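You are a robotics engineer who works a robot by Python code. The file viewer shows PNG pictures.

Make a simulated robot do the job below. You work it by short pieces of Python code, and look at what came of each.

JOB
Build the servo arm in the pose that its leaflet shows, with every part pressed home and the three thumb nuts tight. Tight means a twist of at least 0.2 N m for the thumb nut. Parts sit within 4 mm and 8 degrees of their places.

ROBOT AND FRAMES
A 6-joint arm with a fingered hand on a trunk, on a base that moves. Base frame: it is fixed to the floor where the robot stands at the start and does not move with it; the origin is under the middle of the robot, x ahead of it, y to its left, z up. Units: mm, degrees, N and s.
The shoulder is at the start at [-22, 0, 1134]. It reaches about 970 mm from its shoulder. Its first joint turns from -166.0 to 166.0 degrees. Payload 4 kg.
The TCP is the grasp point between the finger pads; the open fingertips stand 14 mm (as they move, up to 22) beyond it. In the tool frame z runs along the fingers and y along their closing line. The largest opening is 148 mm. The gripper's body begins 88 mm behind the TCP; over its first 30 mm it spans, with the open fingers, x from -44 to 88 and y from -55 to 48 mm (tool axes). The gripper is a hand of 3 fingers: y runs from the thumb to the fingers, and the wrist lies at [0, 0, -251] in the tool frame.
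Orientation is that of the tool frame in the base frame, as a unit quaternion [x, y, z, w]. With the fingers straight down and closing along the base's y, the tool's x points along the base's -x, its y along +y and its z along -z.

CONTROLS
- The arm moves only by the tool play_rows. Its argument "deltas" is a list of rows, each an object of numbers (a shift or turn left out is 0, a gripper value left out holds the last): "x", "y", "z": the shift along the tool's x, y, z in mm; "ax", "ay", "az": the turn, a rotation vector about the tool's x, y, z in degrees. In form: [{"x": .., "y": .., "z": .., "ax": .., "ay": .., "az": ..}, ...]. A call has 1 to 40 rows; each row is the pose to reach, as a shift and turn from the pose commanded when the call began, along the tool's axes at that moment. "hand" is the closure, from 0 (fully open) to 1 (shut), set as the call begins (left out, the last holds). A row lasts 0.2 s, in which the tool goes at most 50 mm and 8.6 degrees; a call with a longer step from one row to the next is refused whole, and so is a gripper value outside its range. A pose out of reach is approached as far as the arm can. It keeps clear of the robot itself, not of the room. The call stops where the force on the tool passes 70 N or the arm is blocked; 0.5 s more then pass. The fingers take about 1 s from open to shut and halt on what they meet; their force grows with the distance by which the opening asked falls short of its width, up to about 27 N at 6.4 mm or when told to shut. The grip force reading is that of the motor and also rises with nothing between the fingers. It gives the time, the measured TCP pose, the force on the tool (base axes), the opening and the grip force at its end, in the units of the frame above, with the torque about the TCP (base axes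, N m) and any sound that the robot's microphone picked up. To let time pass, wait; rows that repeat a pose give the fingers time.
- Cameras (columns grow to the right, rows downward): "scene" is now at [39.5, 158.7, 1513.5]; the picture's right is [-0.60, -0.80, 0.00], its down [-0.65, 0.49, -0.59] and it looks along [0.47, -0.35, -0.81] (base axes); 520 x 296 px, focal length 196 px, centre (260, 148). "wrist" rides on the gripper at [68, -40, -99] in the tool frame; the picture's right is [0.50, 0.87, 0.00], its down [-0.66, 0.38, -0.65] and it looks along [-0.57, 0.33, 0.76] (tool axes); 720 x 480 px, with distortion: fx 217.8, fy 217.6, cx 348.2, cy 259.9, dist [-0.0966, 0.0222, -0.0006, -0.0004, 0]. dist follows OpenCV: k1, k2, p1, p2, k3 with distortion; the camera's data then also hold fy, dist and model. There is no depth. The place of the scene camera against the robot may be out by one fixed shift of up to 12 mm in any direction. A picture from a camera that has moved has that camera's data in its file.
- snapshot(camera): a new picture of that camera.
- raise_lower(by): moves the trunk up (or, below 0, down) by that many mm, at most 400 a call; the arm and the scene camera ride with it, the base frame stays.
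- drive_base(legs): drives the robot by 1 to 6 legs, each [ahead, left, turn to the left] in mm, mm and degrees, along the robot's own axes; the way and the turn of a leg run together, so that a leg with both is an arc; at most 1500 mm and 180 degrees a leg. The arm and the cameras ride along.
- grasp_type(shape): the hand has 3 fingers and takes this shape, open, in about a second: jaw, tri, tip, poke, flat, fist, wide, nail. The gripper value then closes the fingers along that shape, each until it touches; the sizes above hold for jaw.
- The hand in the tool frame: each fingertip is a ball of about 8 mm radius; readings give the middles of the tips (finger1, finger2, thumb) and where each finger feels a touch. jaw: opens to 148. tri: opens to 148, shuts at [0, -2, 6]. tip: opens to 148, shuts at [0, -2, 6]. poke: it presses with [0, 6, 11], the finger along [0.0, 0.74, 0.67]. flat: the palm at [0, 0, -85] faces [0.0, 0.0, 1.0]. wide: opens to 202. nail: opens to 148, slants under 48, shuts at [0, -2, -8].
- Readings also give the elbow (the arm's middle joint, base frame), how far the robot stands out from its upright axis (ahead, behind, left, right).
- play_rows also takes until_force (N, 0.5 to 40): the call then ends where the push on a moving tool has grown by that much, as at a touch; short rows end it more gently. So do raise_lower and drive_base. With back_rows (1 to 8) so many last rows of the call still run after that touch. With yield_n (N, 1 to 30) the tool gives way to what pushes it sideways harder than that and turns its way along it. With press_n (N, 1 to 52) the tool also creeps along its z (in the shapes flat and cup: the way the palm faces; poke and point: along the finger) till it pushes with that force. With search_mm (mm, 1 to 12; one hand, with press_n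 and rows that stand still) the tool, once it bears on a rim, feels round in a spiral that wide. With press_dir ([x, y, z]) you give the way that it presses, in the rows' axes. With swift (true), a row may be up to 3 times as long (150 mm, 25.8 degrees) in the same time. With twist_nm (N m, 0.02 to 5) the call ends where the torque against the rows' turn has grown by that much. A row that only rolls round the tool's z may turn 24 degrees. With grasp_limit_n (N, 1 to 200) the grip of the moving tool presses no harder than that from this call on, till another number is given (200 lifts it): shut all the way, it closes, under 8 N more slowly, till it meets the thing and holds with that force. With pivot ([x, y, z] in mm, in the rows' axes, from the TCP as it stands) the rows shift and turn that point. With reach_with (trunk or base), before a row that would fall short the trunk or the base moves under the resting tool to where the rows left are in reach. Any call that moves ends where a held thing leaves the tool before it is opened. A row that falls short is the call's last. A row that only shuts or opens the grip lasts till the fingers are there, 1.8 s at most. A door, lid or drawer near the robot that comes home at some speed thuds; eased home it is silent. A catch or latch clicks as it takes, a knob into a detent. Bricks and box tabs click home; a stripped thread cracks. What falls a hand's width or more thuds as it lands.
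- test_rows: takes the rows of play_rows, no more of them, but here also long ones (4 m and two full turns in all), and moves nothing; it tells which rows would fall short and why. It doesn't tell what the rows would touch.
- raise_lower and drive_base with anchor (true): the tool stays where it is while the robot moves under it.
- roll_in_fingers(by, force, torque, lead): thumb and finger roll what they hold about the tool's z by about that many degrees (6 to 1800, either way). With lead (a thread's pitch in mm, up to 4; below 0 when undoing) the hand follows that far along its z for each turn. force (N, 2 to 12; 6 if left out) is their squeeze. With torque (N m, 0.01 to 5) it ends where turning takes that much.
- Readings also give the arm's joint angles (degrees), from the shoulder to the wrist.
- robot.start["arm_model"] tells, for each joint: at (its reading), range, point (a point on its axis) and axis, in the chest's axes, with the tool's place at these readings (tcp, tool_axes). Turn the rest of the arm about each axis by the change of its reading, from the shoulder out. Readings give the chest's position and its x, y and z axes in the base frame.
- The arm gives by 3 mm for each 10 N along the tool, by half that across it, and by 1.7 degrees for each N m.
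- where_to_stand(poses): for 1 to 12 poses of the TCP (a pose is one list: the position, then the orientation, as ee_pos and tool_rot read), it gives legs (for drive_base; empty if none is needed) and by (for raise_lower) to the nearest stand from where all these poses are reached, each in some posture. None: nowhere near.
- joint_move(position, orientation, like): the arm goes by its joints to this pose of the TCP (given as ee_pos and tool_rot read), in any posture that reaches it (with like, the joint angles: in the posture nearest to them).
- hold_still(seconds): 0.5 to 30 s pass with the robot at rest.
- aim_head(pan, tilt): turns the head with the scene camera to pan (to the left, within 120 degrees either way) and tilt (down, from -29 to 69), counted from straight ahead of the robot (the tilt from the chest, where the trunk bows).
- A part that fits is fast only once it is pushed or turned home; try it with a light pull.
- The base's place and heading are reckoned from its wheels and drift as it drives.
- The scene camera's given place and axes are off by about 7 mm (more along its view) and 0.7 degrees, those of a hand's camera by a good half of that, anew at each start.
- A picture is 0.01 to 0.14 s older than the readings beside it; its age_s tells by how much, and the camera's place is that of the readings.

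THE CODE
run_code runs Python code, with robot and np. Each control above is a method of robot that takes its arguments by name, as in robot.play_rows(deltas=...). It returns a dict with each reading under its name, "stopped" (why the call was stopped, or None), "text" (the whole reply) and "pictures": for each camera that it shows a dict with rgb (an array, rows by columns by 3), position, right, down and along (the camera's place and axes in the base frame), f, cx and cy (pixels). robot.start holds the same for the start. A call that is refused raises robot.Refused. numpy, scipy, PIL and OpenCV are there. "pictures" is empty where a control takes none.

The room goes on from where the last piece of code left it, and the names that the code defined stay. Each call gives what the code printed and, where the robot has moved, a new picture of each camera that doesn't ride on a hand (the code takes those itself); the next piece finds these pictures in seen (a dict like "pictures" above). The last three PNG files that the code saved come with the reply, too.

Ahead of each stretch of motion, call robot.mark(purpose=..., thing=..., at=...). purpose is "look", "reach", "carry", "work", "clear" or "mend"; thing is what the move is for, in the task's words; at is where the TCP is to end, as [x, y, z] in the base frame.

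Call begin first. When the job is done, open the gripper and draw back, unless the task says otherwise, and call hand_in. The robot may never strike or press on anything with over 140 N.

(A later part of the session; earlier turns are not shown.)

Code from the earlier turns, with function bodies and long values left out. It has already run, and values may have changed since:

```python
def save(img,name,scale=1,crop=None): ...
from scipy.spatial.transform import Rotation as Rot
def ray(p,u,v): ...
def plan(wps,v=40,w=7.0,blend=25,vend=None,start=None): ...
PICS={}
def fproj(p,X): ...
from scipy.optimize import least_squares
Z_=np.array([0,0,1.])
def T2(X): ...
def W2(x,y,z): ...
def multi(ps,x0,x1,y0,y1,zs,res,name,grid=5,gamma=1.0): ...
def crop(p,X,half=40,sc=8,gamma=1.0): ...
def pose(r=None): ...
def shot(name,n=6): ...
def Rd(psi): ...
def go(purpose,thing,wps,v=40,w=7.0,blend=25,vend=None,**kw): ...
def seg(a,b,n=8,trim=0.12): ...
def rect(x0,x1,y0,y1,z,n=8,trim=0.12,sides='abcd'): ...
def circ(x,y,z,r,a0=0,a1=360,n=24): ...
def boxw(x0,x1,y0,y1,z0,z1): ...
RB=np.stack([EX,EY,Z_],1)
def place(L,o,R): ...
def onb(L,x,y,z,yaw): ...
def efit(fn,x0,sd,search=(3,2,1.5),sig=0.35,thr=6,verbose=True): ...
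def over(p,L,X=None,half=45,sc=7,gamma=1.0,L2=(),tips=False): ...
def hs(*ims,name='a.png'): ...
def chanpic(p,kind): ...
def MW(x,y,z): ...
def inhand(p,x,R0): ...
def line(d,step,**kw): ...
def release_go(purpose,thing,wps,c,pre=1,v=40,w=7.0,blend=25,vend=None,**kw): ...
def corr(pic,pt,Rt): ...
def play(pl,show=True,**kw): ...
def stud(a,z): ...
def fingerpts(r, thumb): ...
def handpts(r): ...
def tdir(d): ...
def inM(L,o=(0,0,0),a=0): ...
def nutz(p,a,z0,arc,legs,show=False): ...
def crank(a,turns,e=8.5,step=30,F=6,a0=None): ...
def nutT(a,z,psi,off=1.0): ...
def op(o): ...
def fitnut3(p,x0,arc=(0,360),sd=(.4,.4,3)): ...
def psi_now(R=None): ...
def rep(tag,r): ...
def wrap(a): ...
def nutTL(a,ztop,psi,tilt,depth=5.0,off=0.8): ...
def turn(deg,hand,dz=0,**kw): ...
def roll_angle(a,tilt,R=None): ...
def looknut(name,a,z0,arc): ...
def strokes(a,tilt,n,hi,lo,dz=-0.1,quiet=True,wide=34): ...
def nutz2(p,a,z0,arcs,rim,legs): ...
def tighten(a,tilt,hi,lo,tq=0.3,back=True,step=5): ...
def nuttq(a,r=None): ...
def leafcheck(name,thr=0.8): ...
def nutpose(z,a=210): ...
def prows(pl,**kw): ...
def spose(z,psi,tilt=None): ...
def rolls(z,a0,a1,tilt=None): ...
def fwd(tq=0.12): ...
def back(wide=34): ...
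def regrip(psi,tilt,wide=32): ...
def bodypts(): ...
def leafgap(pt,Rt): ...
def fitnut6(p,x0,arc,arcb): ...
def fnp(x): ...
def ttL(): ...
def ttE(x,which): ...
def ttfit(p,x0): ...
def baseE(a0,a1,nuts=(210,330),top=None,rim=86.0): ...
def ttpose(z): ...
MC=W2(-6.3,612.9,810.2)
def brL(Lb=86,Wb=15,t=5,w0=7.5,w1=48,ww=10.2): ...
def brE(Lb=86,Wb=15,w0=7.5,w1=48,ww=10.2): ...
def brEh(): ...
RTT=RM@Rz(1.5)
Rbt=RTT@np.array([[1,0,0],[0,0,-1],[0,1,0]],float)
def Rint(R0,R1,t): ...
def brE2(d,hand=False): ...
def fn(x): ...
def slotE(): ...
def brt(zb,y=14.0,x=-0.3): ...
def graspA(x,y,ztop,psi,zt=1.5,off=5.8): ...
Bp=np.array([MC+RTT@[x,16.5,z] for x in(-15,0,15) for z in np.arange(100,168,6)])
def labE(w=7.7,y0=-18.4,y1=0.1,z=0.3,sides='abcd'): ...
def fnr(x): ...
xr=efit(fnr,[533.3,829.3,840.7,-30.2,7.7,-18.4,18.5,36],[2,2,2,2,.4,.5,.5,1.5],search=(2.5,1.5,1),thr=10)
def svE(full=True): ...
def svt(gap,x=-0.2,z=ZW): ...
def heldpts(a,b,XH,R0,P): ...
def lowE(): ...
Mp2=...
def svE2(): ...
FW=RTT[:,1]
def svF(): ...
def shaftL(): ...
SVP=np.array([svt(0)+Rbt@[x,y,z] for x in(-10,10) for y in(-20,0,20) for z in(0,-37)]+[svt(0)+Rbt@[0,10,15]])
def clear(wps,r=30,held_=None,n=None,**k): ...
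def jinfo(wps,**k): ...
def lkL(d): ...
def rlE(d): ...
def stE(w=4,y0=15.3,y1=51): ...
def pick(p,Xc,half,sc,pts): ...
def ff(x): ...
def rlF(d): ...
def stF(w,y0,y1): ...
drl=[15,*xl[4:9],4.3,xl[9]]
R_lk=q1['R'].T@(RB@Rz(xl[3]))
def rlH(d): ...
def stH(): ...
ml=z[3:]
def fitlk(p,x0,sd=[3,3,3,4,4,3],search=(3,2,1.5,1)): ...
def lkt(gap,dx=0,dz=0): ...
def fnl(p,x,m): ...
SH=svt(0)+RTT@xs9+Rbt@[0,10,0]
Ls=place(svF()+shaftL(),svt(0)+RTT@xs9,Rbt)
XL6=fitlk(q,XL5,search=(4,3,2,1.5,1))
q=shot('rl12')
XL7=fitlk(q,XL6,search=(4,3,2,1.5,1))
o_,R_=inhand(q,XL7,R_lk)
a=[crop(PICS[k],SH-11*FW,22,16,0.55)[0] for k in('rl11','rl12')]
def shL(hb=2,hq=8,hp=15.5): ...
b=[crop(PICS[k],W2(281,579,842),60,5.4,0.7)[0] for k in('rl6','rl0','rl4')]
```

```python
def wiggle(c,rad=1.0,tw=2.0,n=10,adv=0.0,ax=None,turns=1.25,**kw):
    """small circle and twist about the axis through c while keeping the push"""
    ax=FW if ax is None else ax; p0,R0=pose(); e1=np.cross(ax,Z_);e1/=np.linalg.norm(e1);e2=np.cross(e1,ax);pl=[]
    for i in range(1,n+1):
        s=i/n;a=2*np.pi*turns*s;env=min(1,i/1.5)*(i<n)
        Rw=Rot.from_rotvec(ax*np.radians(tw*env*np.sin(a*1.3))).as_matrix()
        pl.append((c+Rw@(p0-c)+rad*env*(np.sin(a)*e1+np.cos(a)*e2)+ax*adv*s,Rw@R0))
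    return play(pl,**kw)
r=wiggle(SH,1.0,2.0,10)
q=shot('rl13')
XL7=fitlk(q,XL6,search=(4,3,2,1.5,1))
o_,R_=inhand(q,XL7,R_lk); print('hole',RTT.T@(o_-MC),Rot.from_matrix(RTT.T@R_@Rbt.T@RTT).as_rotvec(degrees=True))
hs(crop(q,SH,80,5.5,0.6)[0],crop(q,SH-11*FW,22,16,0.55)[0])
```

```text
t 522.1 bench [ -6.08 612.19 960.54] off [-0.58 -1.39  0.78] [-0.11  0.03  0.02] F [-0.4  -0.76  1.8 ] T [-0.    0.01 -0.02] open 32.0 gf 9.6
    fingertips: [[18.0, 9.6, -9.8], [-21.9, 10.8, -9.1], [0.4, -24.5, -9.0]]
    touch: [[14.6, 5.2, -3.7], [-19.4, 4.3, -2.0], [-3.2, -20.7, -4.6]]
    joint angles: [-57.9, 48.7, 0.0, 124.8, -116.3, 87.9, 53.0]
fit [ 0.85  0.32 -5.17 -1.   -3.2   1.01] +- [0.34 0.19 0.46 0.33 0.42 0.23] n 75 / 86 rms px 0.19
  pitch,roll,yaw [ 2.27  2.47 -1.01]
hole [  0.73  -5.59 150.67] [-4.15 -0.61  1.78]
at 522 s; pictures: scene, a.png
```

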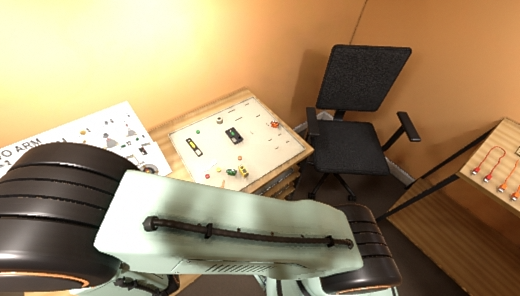

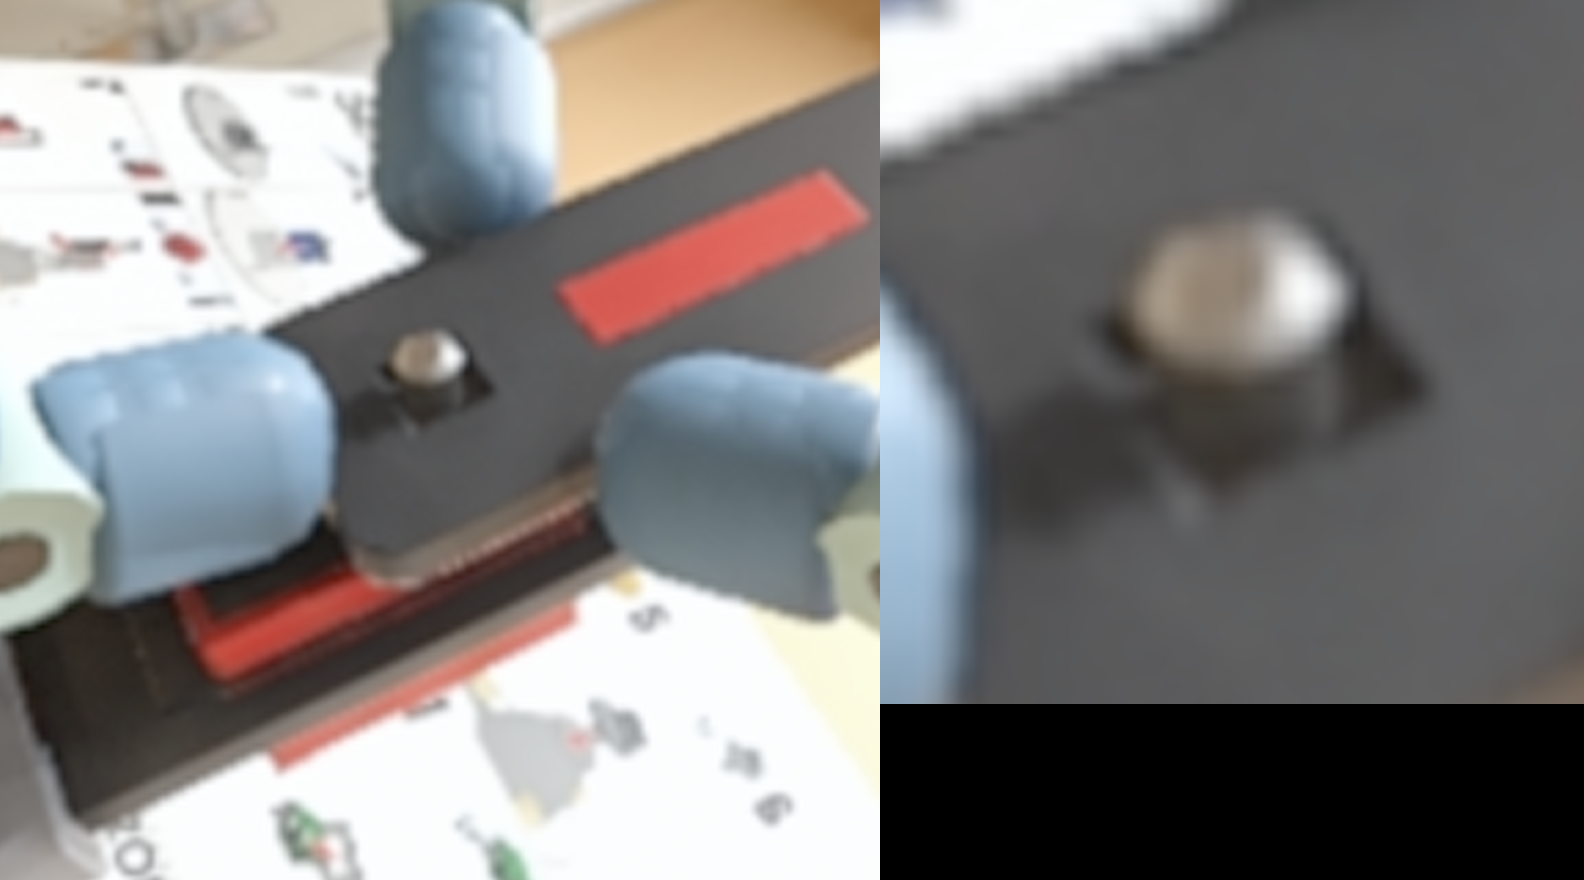

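```python
p0,R0=pose(); c=o_-3*(-FW)
Rw=Rot.from_rotvec(RTT@np.radians([3.6,0.3,-0.7])).as_matrix()
pc=c+Rw@(p0-c)+0.4*Z_; Rc=Rw@R0
robot.mark(purpose='work',thing='red-stripe link',at=[float(x) for x in pc+4*FW])
r=play([((p0+pc)/2+0.3*FW,Rint(R0,Rc,0.5))]+[(pc+FW*d,Rc) for d in(0.8,1.6,2.4,3.2,4,4.8,5.6)],until_force=4)
q=shot('rl14')
XL8=fitlk(q,XL7,search=(4,3,2,1.5,1))
o_,R_=inhand(q,XL8,R_lk); print('hole',RTT.T@(o_-MC),Rot.from_matrix(RTT.T@R_@Rbt.T@RTT).as_rotvec(degrees=True))
hs(crop(q,SH,80,5.5,0.6)[0],crop(q,SH-11*FW,22,16,0.55)[0])
```

```text
t 524.1 bench [ -5.8  617.35 960.99] off [-0.84 -1.86  0.62] [-0.04 -0.15 -0.03] F [-1.99 -3.29 -0.5 ] T [-0.01 -0.    0.01] open 32.3 gf 9.9
    fingertips: [[18.7, 9.8, -10.2], [-20.7, 11.3, -9.0], [-0.3, -25.2, -9.0]]
    touch: [[14.3, 6.0, -4.1], [-19.4, 5.3, -1.5], [-2.7, -20.8, -3.9]]
    joint angles: [-57.4, 51.3, 0.0, 122.9, -116.4, 91.8, 54.0]
    heard: snap
fit [ 3.45 -1.1  -8.74  0.08  0.18 -0.4 ] +- [0.37 0.21 0.5  0.31 0.41 0.25] n 74 / 86 rms px 0.22
  pitch,roll,yaw [-0.11 -0.16  0.4 ]
hole [  3.23  -4.09 148.95] [-2.85 -1.93 -1.61]
at 524 s; pictures: scene, a.png
```

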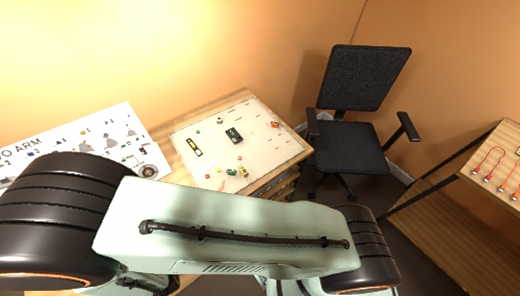

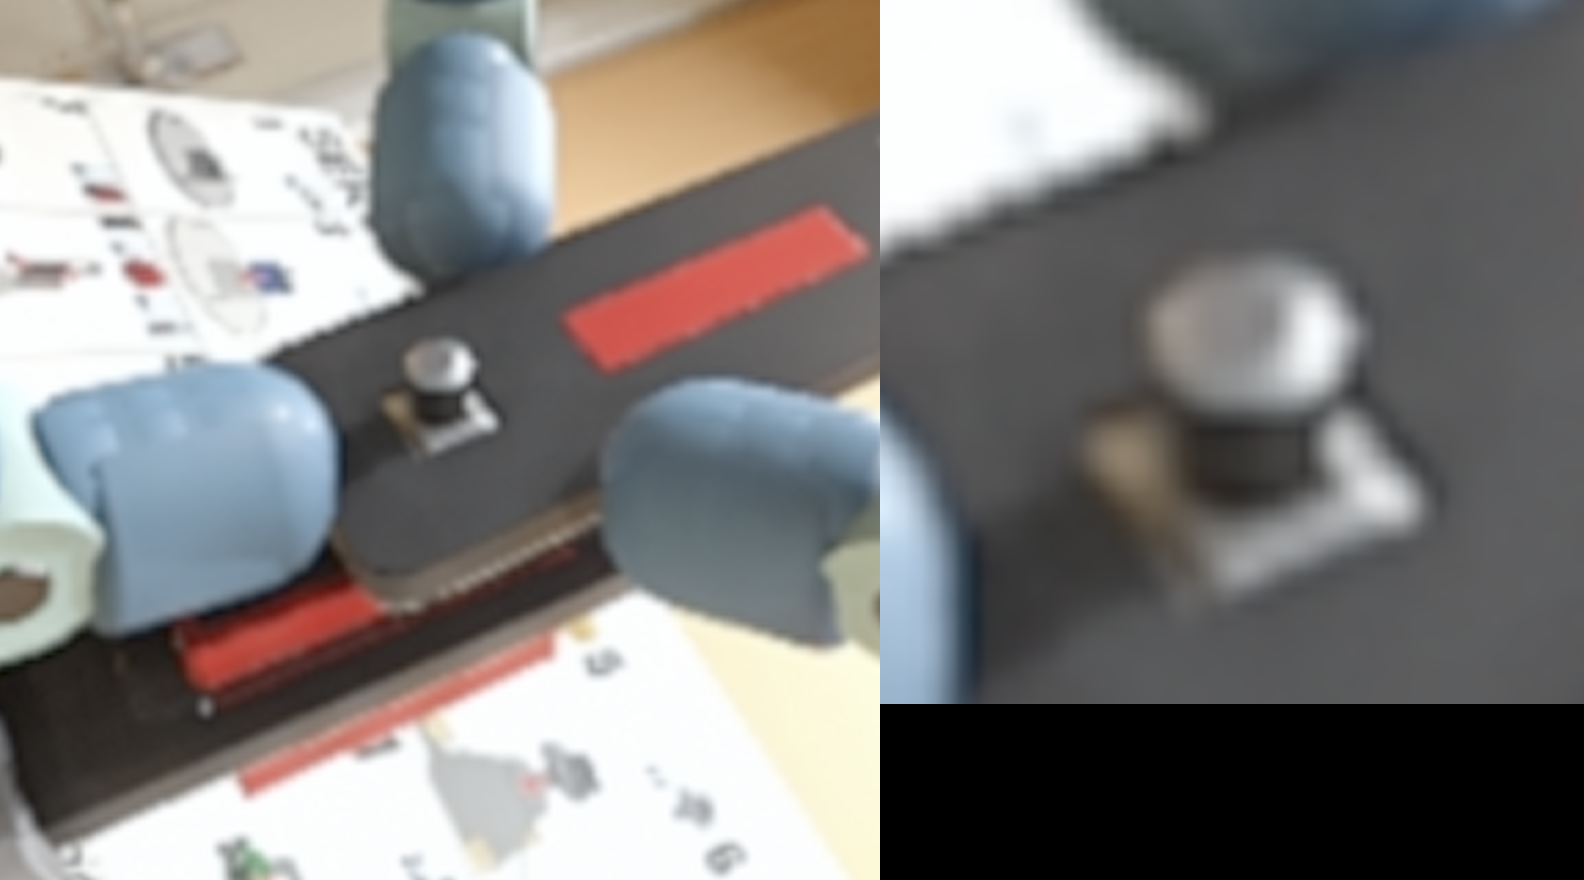

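```python
for k in ['tray0','tray1','blue0','rl4','plate0']: print(k,T2(PICS[k]['position']))
multi([PICS[k] for k in('tray0','rl4')],140,370,520,720,[812],4.3,'a.png',grid=10,gamma=0.9)
```

```text
tray0 [ 251.98  537.88 1126.24]
tray1 [ 420.63  694.09 1093.59]
blue0 [382.03 628.32 984.31]
rl4 [353.86 687.73 949.99]
plate0 [  63.01  506.7  1094.04]
at 524 s; pictures: a.png
```

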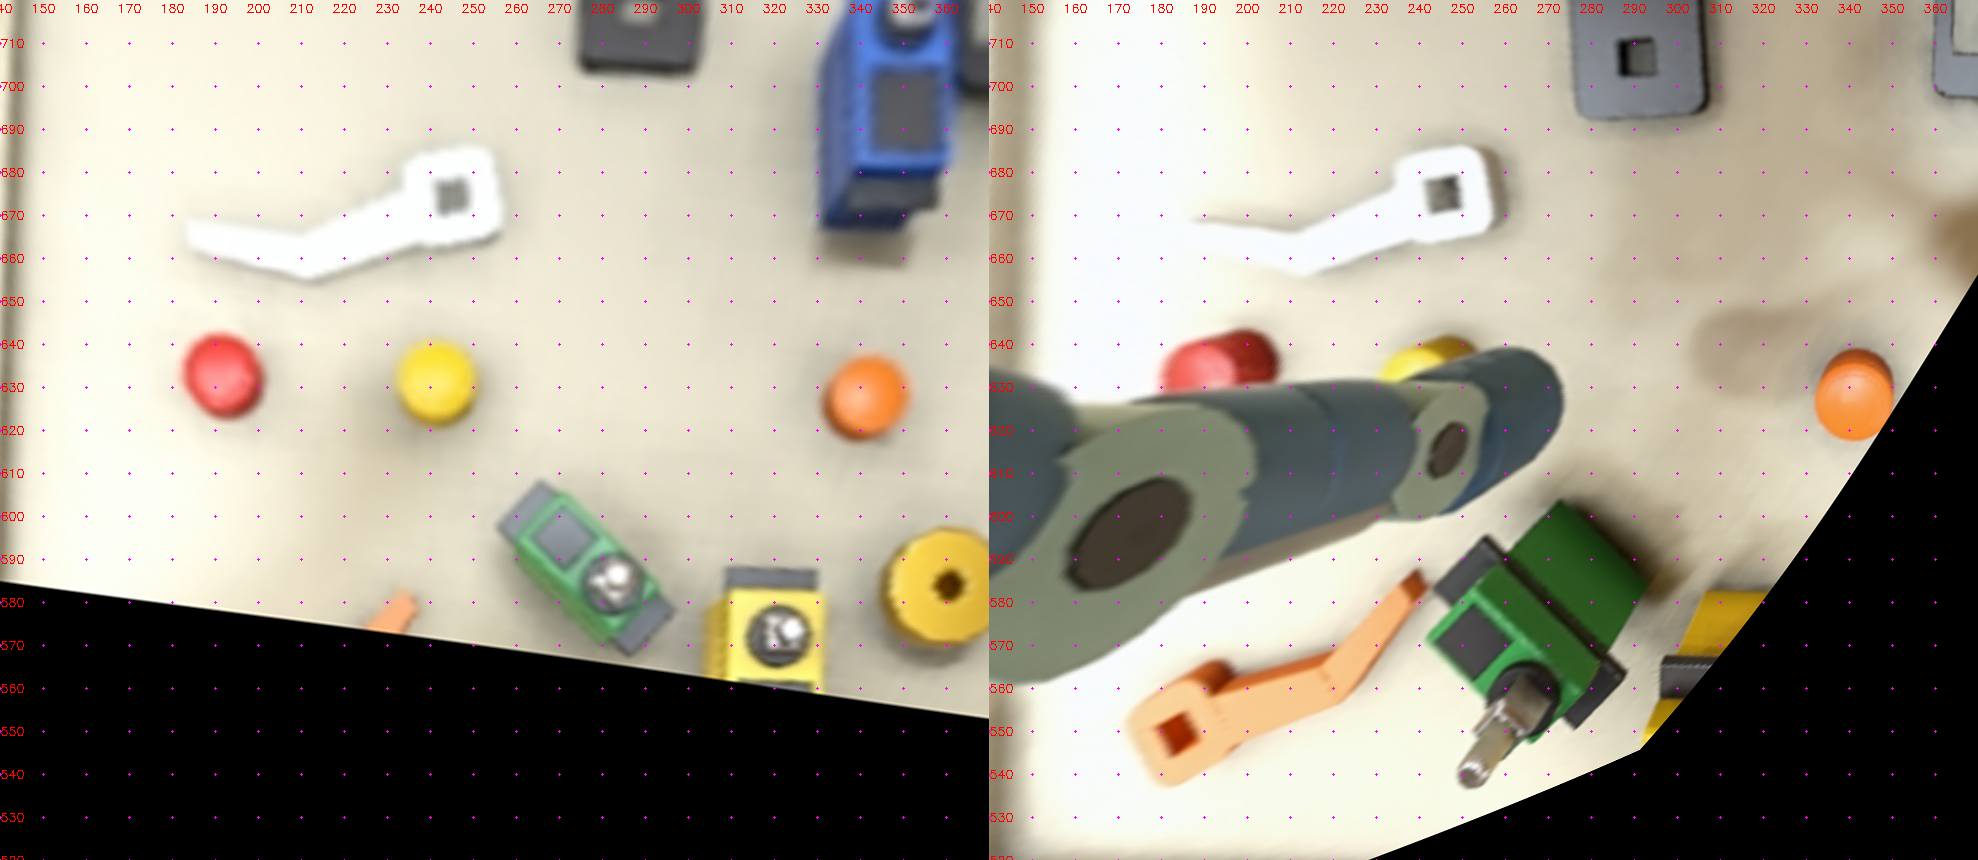

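```python
def toolplane(p,uv,n,d):
    o,dr=ray(p,*uv); o=p['R'].T@(o-p['tcp']); dr=p['R'].T@dr; t=(d-n@o)/(n@dr); return o+t*dr
p=PICS['rl6']; uv=pick(p,W2(289,725,812),110,4,[(735,670),(690,690),(505,570),(790,715)])
for u in uv: print(toolplane(p,u,np.array([1.,0,0]),9.5))
p=PICS['rl9']
for u in [(897,521),(1058,464)]:
    u=np.array([719.5-u[0]/2,479.5-u[1]/2]); print('th',toolplane(p,u,np.array([1.,0,0]),9.5))
n1=np.array([0.5,-0.866,0])
for u in [(571,513),(391,464)]:
    u=np.array([719.5-u[0]/2,479.5-u[1]/2]); P_=toolplane(p,u,n1,9.5); print('f1',P_@[0.866,.5,0],P_[2])
print(p['tips'])
```

```text
[  9.5  -50.89 -17.87]
[  9.5  -48.19 -11.14]
[  9.5  -25.9  -17.41]
[  9.5  -57.66 -14.61]
th [  9.5  -45.64 -18.3 ]
th [  9.5  -61.49 -47.18]
f1 41.35922088354802 -17.80435008936216
f1 60.08267624290548 -46.28608300798808
[[ 18.    9.6  -9.8]
 [-21.   10.8  -8.2]
 [ -0.8 -24.8  -9.3]]
at 524 s; pictures: none, as the robot has not moved
```

```python
MODE={'nail':True}
fingerpts_tip=fingerpts
def fingerpts(r,thumb):
    if not MODE['nail']: return fingerpts_tip(r,thumb)
    tip=np.array([r+2,-8.5]); dip=np.array([r+20.5,-18]); pip=np.array([r*0.85+41,-46.5])
    an=np.linspace(0,2*np.pi,16,endpoint=False);C=np.c_[np.cos(an),np.sin(an)];P=[]
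    for c,rad,hw in [(tip+(dip-tip)*t,8,4+5*min(1,2.2*t)) for t in np.linspace(0,1,5)]+[(dip+(pip-dip)*t,7.5+t,9) for t in np.linspace(0,1,5)]+[(pip+np.array([-12,-38])*t,8.5,10) for t in (.3,.6,1)]:
        for sd_ in(-hw,0,hw): q=c+rad*C; P.append(np.c_[q[:,0],np.full(16,sd_),q[:,1]])
    return np.vstack(P)
p0,R0=pose(); Rc_=Rd(22)
release_go('clear','red-stripe link',[(p0-15*FW,R0),(p0-36*FW+W2(10,0,10),Rint(R0,Rc_,0.1))],op(44),pre=1,v=25,blend=10)
q=shot('rl15'); save(q['rgb'][::-1,::-1].copy(),'b.png',2)
def lkE():
    Wl,Wr,h,w0,ww,sw,s0,s1,t=ml
    L=[seg((-Wl,-8,-.5),(-Wl,60,-.5),14,0),seg((Wr,-8,-t),(Wr,15,-t),6,0),seg((-4,w0,0),(6,w0,0),5,0),seg((-ww,w0+4,-t),(-ww,100,-t),8,0)]
    S=[seg((-sw,s0+2,.2),(-sw,s1-2,.2),10,0),seg((-3,s0,.2),(3,s0,.2),4,0),seg((-3,s1,.2),(3,s1,.2),4,0),seg((sw,s0+2,.2),(sw,s1-2,.2),10,0)]
    return L,S
OL=lkt(0); 
hs(over(q,place(lkL(drl)+stF(*ml[5:8])+[circ(0,0,7,3)],OL,Rbt),OL+25*Z_,half=110,sc=4.4,gamma=0.6),crop(q,OL+25*Z_,110,4.4,0.6)[0])
```

```text
t 526.2 bench [  1.28 581.81 970.68] off [-0.56 -1.55  0.32] [-0.04 -0.01  0.18] F [ 0.14 -0.28  0.1 ] T [0.01 0.03 0.02] open 46.2 gf 0.0
    fingertips: [[25.8, 14.4, -8.6], [-26.1, 15.1, -8.3], [0.2, -30.4, -8.6]]
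    joint angles: [-61.6, 43.3, 0.0, 129.7, -111.5, 83.0, 52.9]
at 526 s; pictures: scene, b.png, a.png
```

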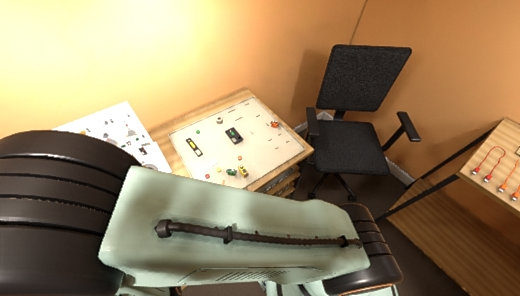

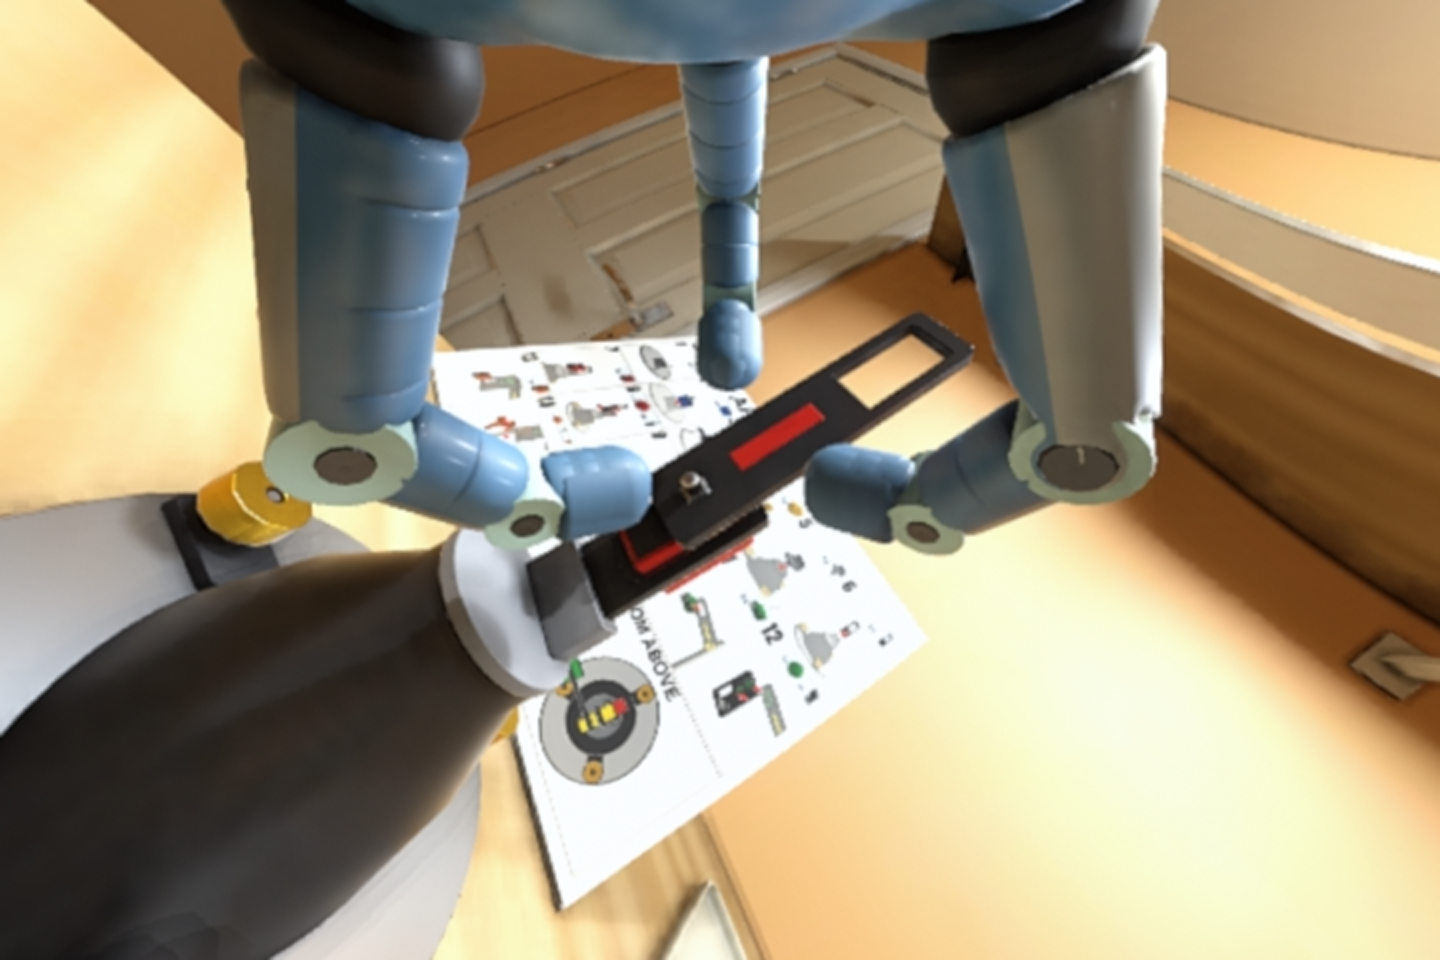

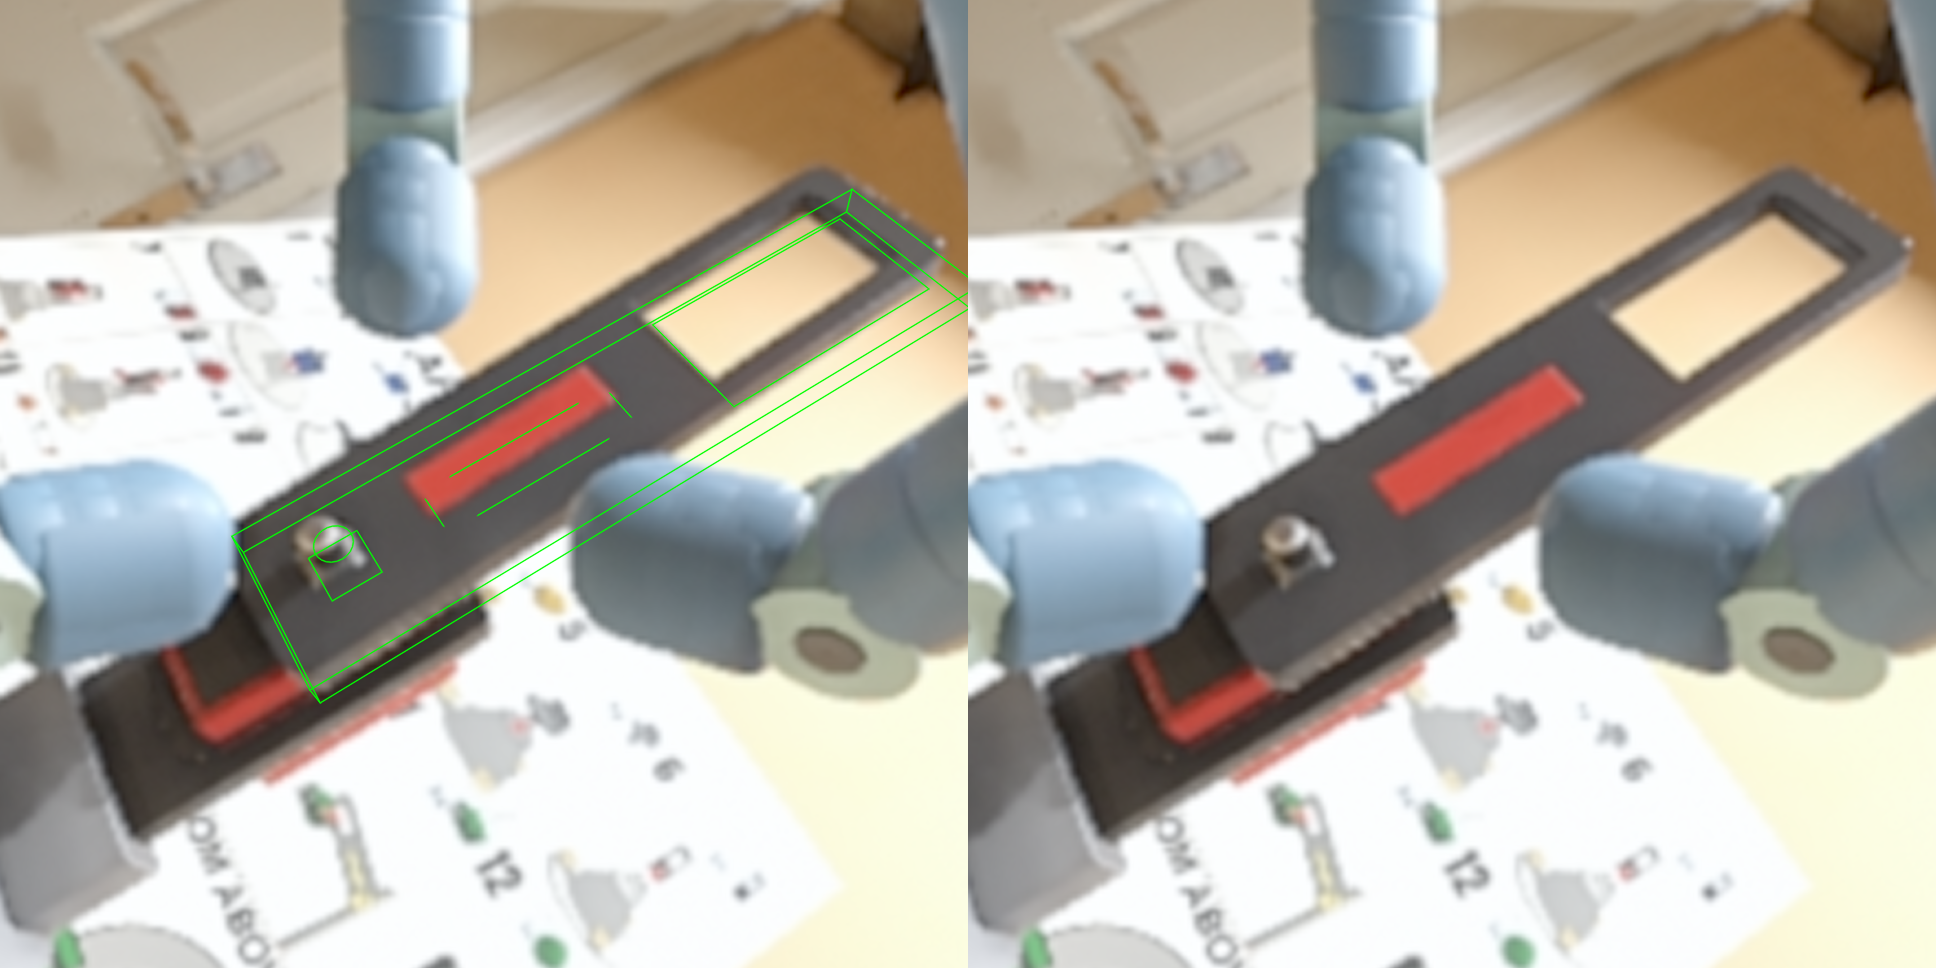

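```python
PIV=MC+RTT@[0,16.5,91]
def asm(x):
    R=Rot.from_rotvec(RTT@x[3:6],degrees=True).as_matrix(); return (lambda o:PIV+R@(o-PIV)+RTT@x[:3]),R
uv=pick(q,OL+25*Z_,110,4.4,[(322,537),(406,479),(432,516),(586,367),(615,398),(715,380),(806,214)])
P3=np.array([(0,0,7),(-4.26,15.95,.2),(4.26,15.95,.2),(-4.26,50.7,.2),(4.26,50.7,.2),(10.3,64.84,0),(-10.6,106,-5.7)])
def ff(x):
    f,R=asm(x); return np.r_[(fproj(q,f(OL)+P3@(R@Rbt).T)-uv).ravel()/0.5,x/[1,1,1,3,3,3]]
x=least_squares(ff,np.zeros(6)).x; print(x)
def fa(p,x):
    f,R=asm(x); L_,S_=lkE()
    return [(p,place(L_,f(OL),R@Rbt)),(chanpic(p,'r'),place(S_,f(OL),R@Rbt)+place([seg((-7.77,-18.1,.3),(7.77,-18.1,.3)),seg((7.77,-18,.3),(7.77,-8,.3))],f(OL)+R@Rbt@[0,-10,-7],R@Rbt))]
xa=efit(lambda x:fa(q,x),x,[1,1,1,3,3,3],search=(2,1.5,1))
Lblk=place(boxw(-19,19,10,23,81,100.7)+[circ(0,0,81,30,n=40)],MC,RTT)+inM([circ(72*np.cos(np.radians(210)),72*np.sin(np.radians(210)),23,r_) for r_ in(3.3,13.5)]+[circ(0,0,0,86.2,150,290,60)])
hs(over(q,sum([l for _,l in fa(q,xa)],[])+Lblk,MC+RTT@[0,0,100],half=240,sc=3,gamma=0.7))
leafcheck('rl15')
```

```text
[ 0.17  0.07 -0.36  1.19 -2.28  0.81]
fit [ 1.25 -0.94 -0.7   0.69 -2.79 -0.97] +- [0.33 0.48 0.07 0.32 0.21 0.45] n 70 / 77 rms px 0.14
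rl15 82 [ 0.09 -0.09]
rl15 82 world appears shifted by [-0.34  0.22 -0.48] [-0.06 -0.05 -0.04]
at 526 s; pictures: a.png
```

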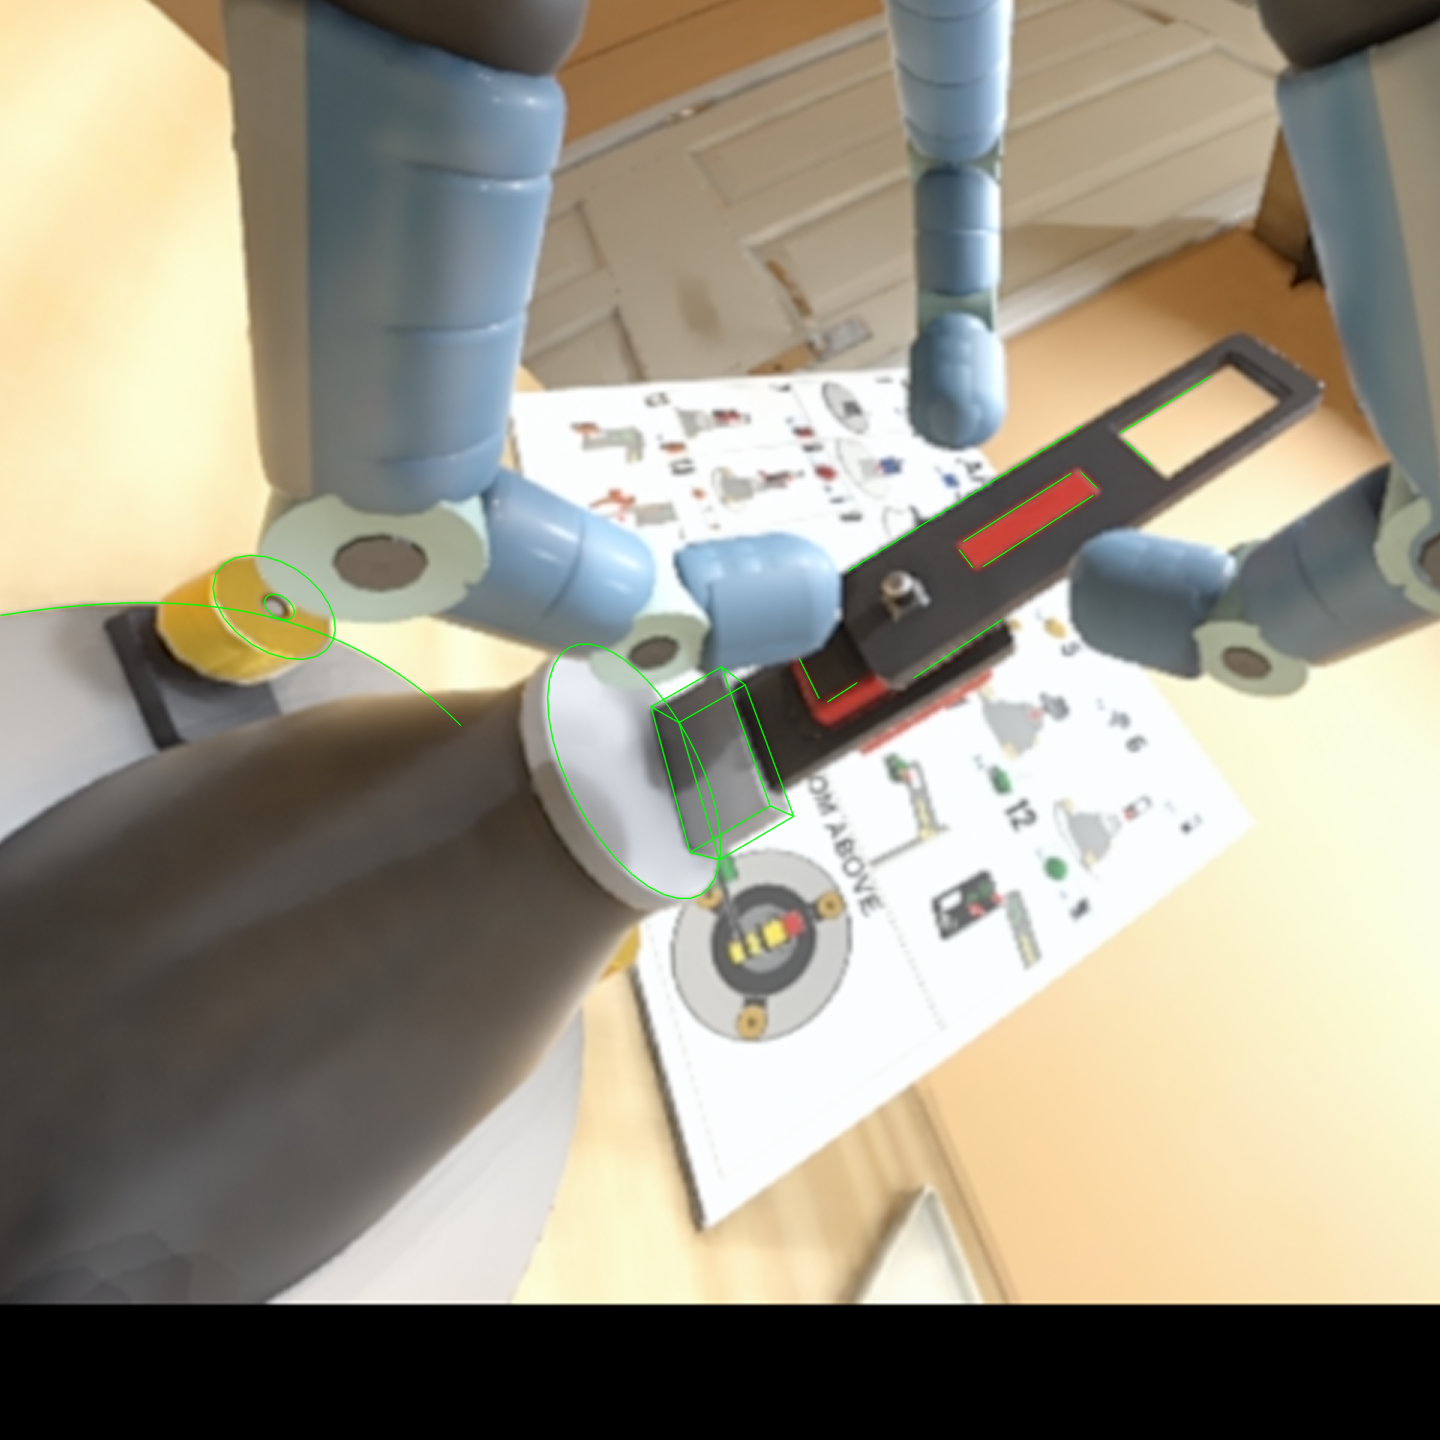

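```python
f_,Ra=asm(xa); OLa=f_(OL); RLa=Ra@Rbt
LKP=OLa+np.array([[x,y,z] for x in(-15,0,15) for y in np.arange(-13,114,9) for z in(0,-6)])@RLa.T
Mp=np.vstack([Mp2,Bp,SVP,LKP])
p0,R0=pose(); pg=W2(191,632.7,0)
wps=[(MW(65,-50,165),Rint(R0,Rc_,0.45)),(W2(140,600,925),Rint(R0,Rc_,0.88)),(pg+W2(-3,-2,870),Rc_),(pg+836*Z_,Rc_)]
jinfo(wps,blend=35); print(clear(wps,r=25,blend=35))
go('reach','red cap',wps,blend=35,hand=op(24))
q=shot('rc0')
def capL(r=9.25,h=11): return [circ(0,0,0,r,n=30),circ(0,0,-h,r,n=30)]
hs(over(q,onb(capL(),191,632.7,815,0),half=90,sc=5,gamma=0.8,tips=True),crop(q,W2(191,632.7,810),45,10,0.8)[0])
```

```text
rows 15 minJ5 20.0 steps [ 6.  5.  5. 25.  8. 29.] J6 -96.0 52.0 end [-13.  36. 111.  -4.  26. -96.   0.]
[11. 14. 16. 22. 27. 30. 29. 30. 39. 54. 72. 98. 91. 86. 82.]
t 529.6 bench [192.53 631.57 836.26] off [ 1.53 -1.13  0.26] [0.04 0.01 0.03] F [-0.38  0.56  0.4 ] T [0.   0.   0.05] open 23.7 gf 0.0
    fingertips: [[16.6, 9.9, -8.0], [-16.6, 9.1, -9.4], [0.0, -19.5, -7.6]]
    joint angles: [-12.6, 35.8, 0.0, 111.6, -3.6, 25.6, -96.4]
at 530 s; pictures: scene, a.png
```

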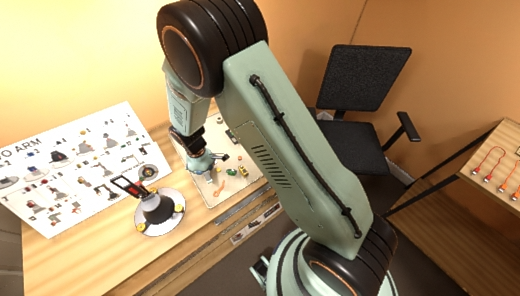

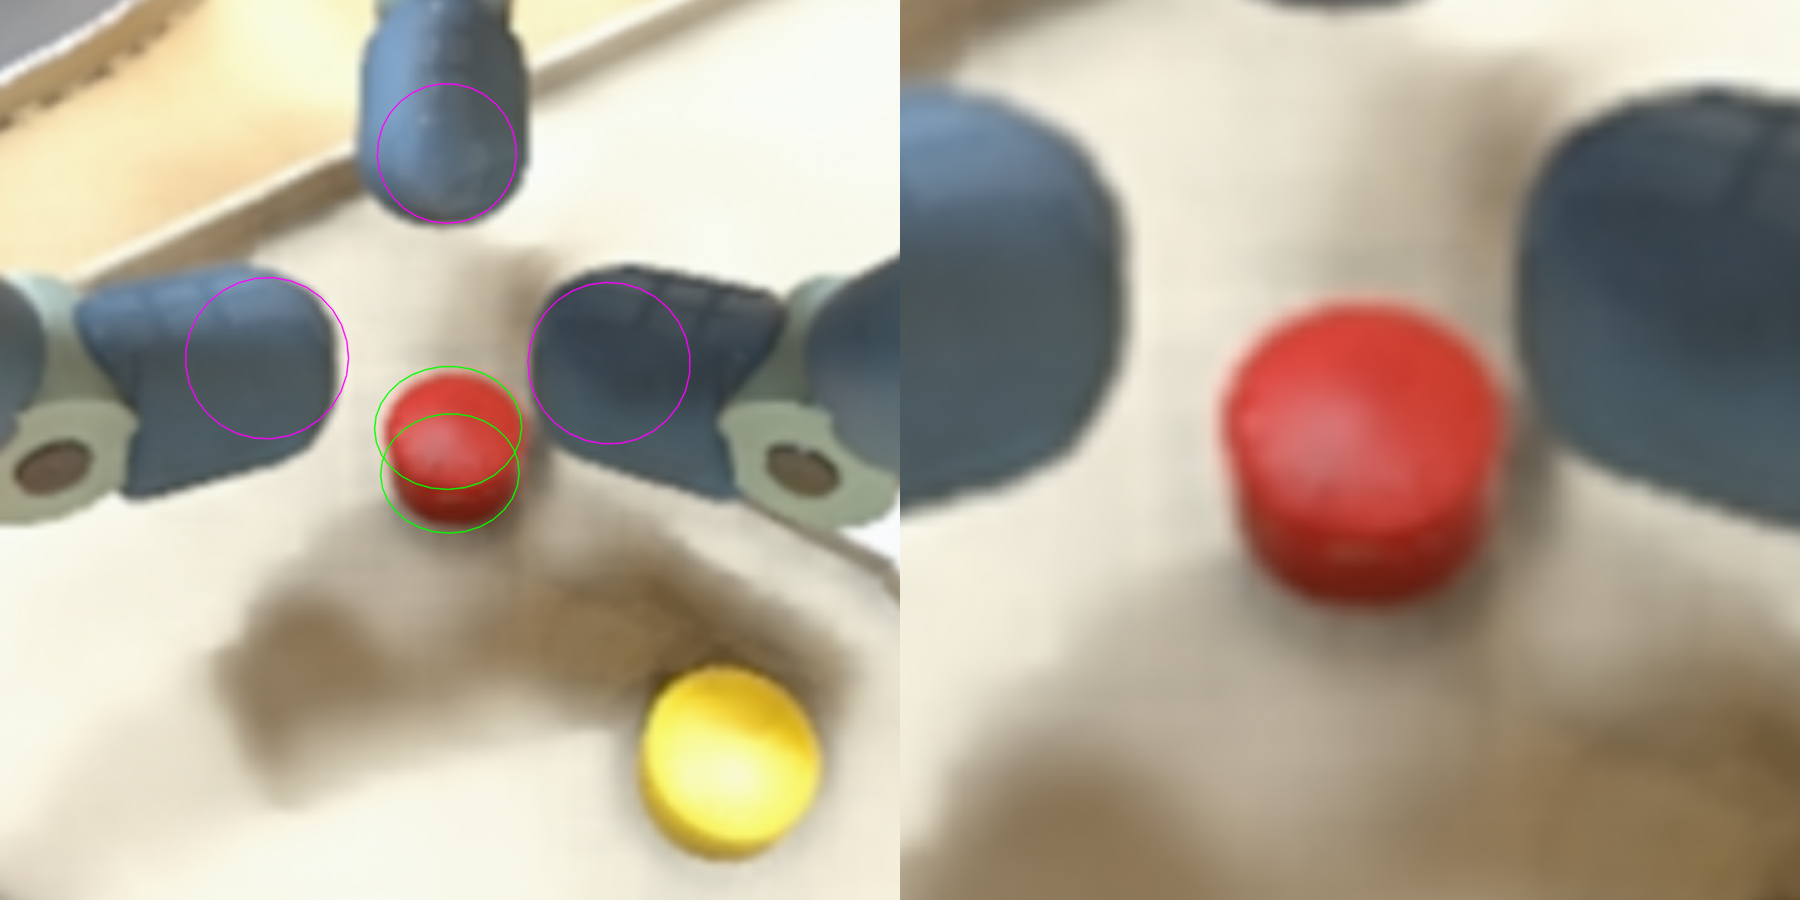

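```python
def capE(r,h,az,top=(-80,80),bot=(-65,65),rb=None):
    """az: direction from the cap toward the camera, in the cap's frame"""
    L=[]
    if top: L.append(circ(0,0,-0.6,r,az+180+top[0],az+180+top[1],18))
    if bot: L.append(circ(0,0,-h+0.3,rb or r,az+bot[0],az+bot[1],16))
    return L
def azto(p,o,R): d=R.T@(p['position']-o); return np.degrees(np.arctan2(d[1],d[0]))
az=azto(q,W2(191,632.7,813),RB)
xc=efit(lambda x:[(chanpic(q,'r'),onb(capE(x[2],x[3],az,(-95,95)),x[0],x[1],804+x[3],0))],[191.3,632.7,8.6,9.5],[2,2,1,2],search=(2.5,1.5,1),thr=10)
dcap=xc[2:]
pt=W2(xc[0],xc[1],809); pc,Rc=corr(q,pt,Rc_)
robot.mark(purpose='reach',thing='red cap',at=[float(x) for x in pc-6*Z_])
pl=plan([(pc+12*Z_,Rc),(pc,Rc)],v=6,vend=3,blend=5)+[(pc-Z_*d,Rc) for d in(1.5,3,4.2,5.4,6.6,7.8)]
r=play(pl,until_force=2.5)
q1=shot('rc1')
r=play([pose()]*3,hand=1.0,grasp_limit_n=7,press_n=2.5)
q2=shot('rc2')
hs(*[over(p,onb(capL(*dcap),xc[0],xc[1],804+xc[3],0),half=55,sc=8,gamma=0.8,tips=True) for p in(q1,q2)])
```

```text
fit [190.95 633.74   8.86   9.68] +- [0.15 0.11 0.13 0.46] n 34 / 34 rms px 0.08
t 532.7 bench [189.98 633.51 803.51] off [ 0.73 -1.35  0.09] [0.05 0.03 0.08] F [-1.06  0.37  0.5 ] T [-0.02 -0.03  0.  ] open 24.2 gf 0.0
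    fingertips: [[16.6, 9.9, -8.0], [-16.6, 9.1, -9.4], [0.2, -20.0, -8.6]]
    touch: [[16.4, 10.3, -1.0], -, -]
    joint angles: [-12.7, 40.4, 0.0, 110.1, -4.1, 22.5, -95.8]
    stopped in row 12: the force on the tool changed by as much as was asked; the commanded pose now lies on the row's line, as far along as the tool got
t 534.1 bench [189.89 633.92 802.39] off [-0.15 -0.54  0.74] [0.05 0.01 0.14] F [ 0.29 -1.47  2.7 ] T [-0.02 -0.   -0.01] open 15.8 gf 6.9
    mean force: [-0.21, 0.14, 1.39]
    fingertips: [[12.6, 6.4, -9.1], [-12.7, 7.7, -9.2], [0.0, -15.0, -9.0]]
    touch: [[9.3, 5.0, -6.8], [-7.3, 3.7, -8.4], [0.7, -11.1, -7.2]]
    joint angles: [-12.7, 40.5, 0.0, 110.1, -4.2, 22.4, -95.8]
at 534 s; pictures: scene, a.png
```

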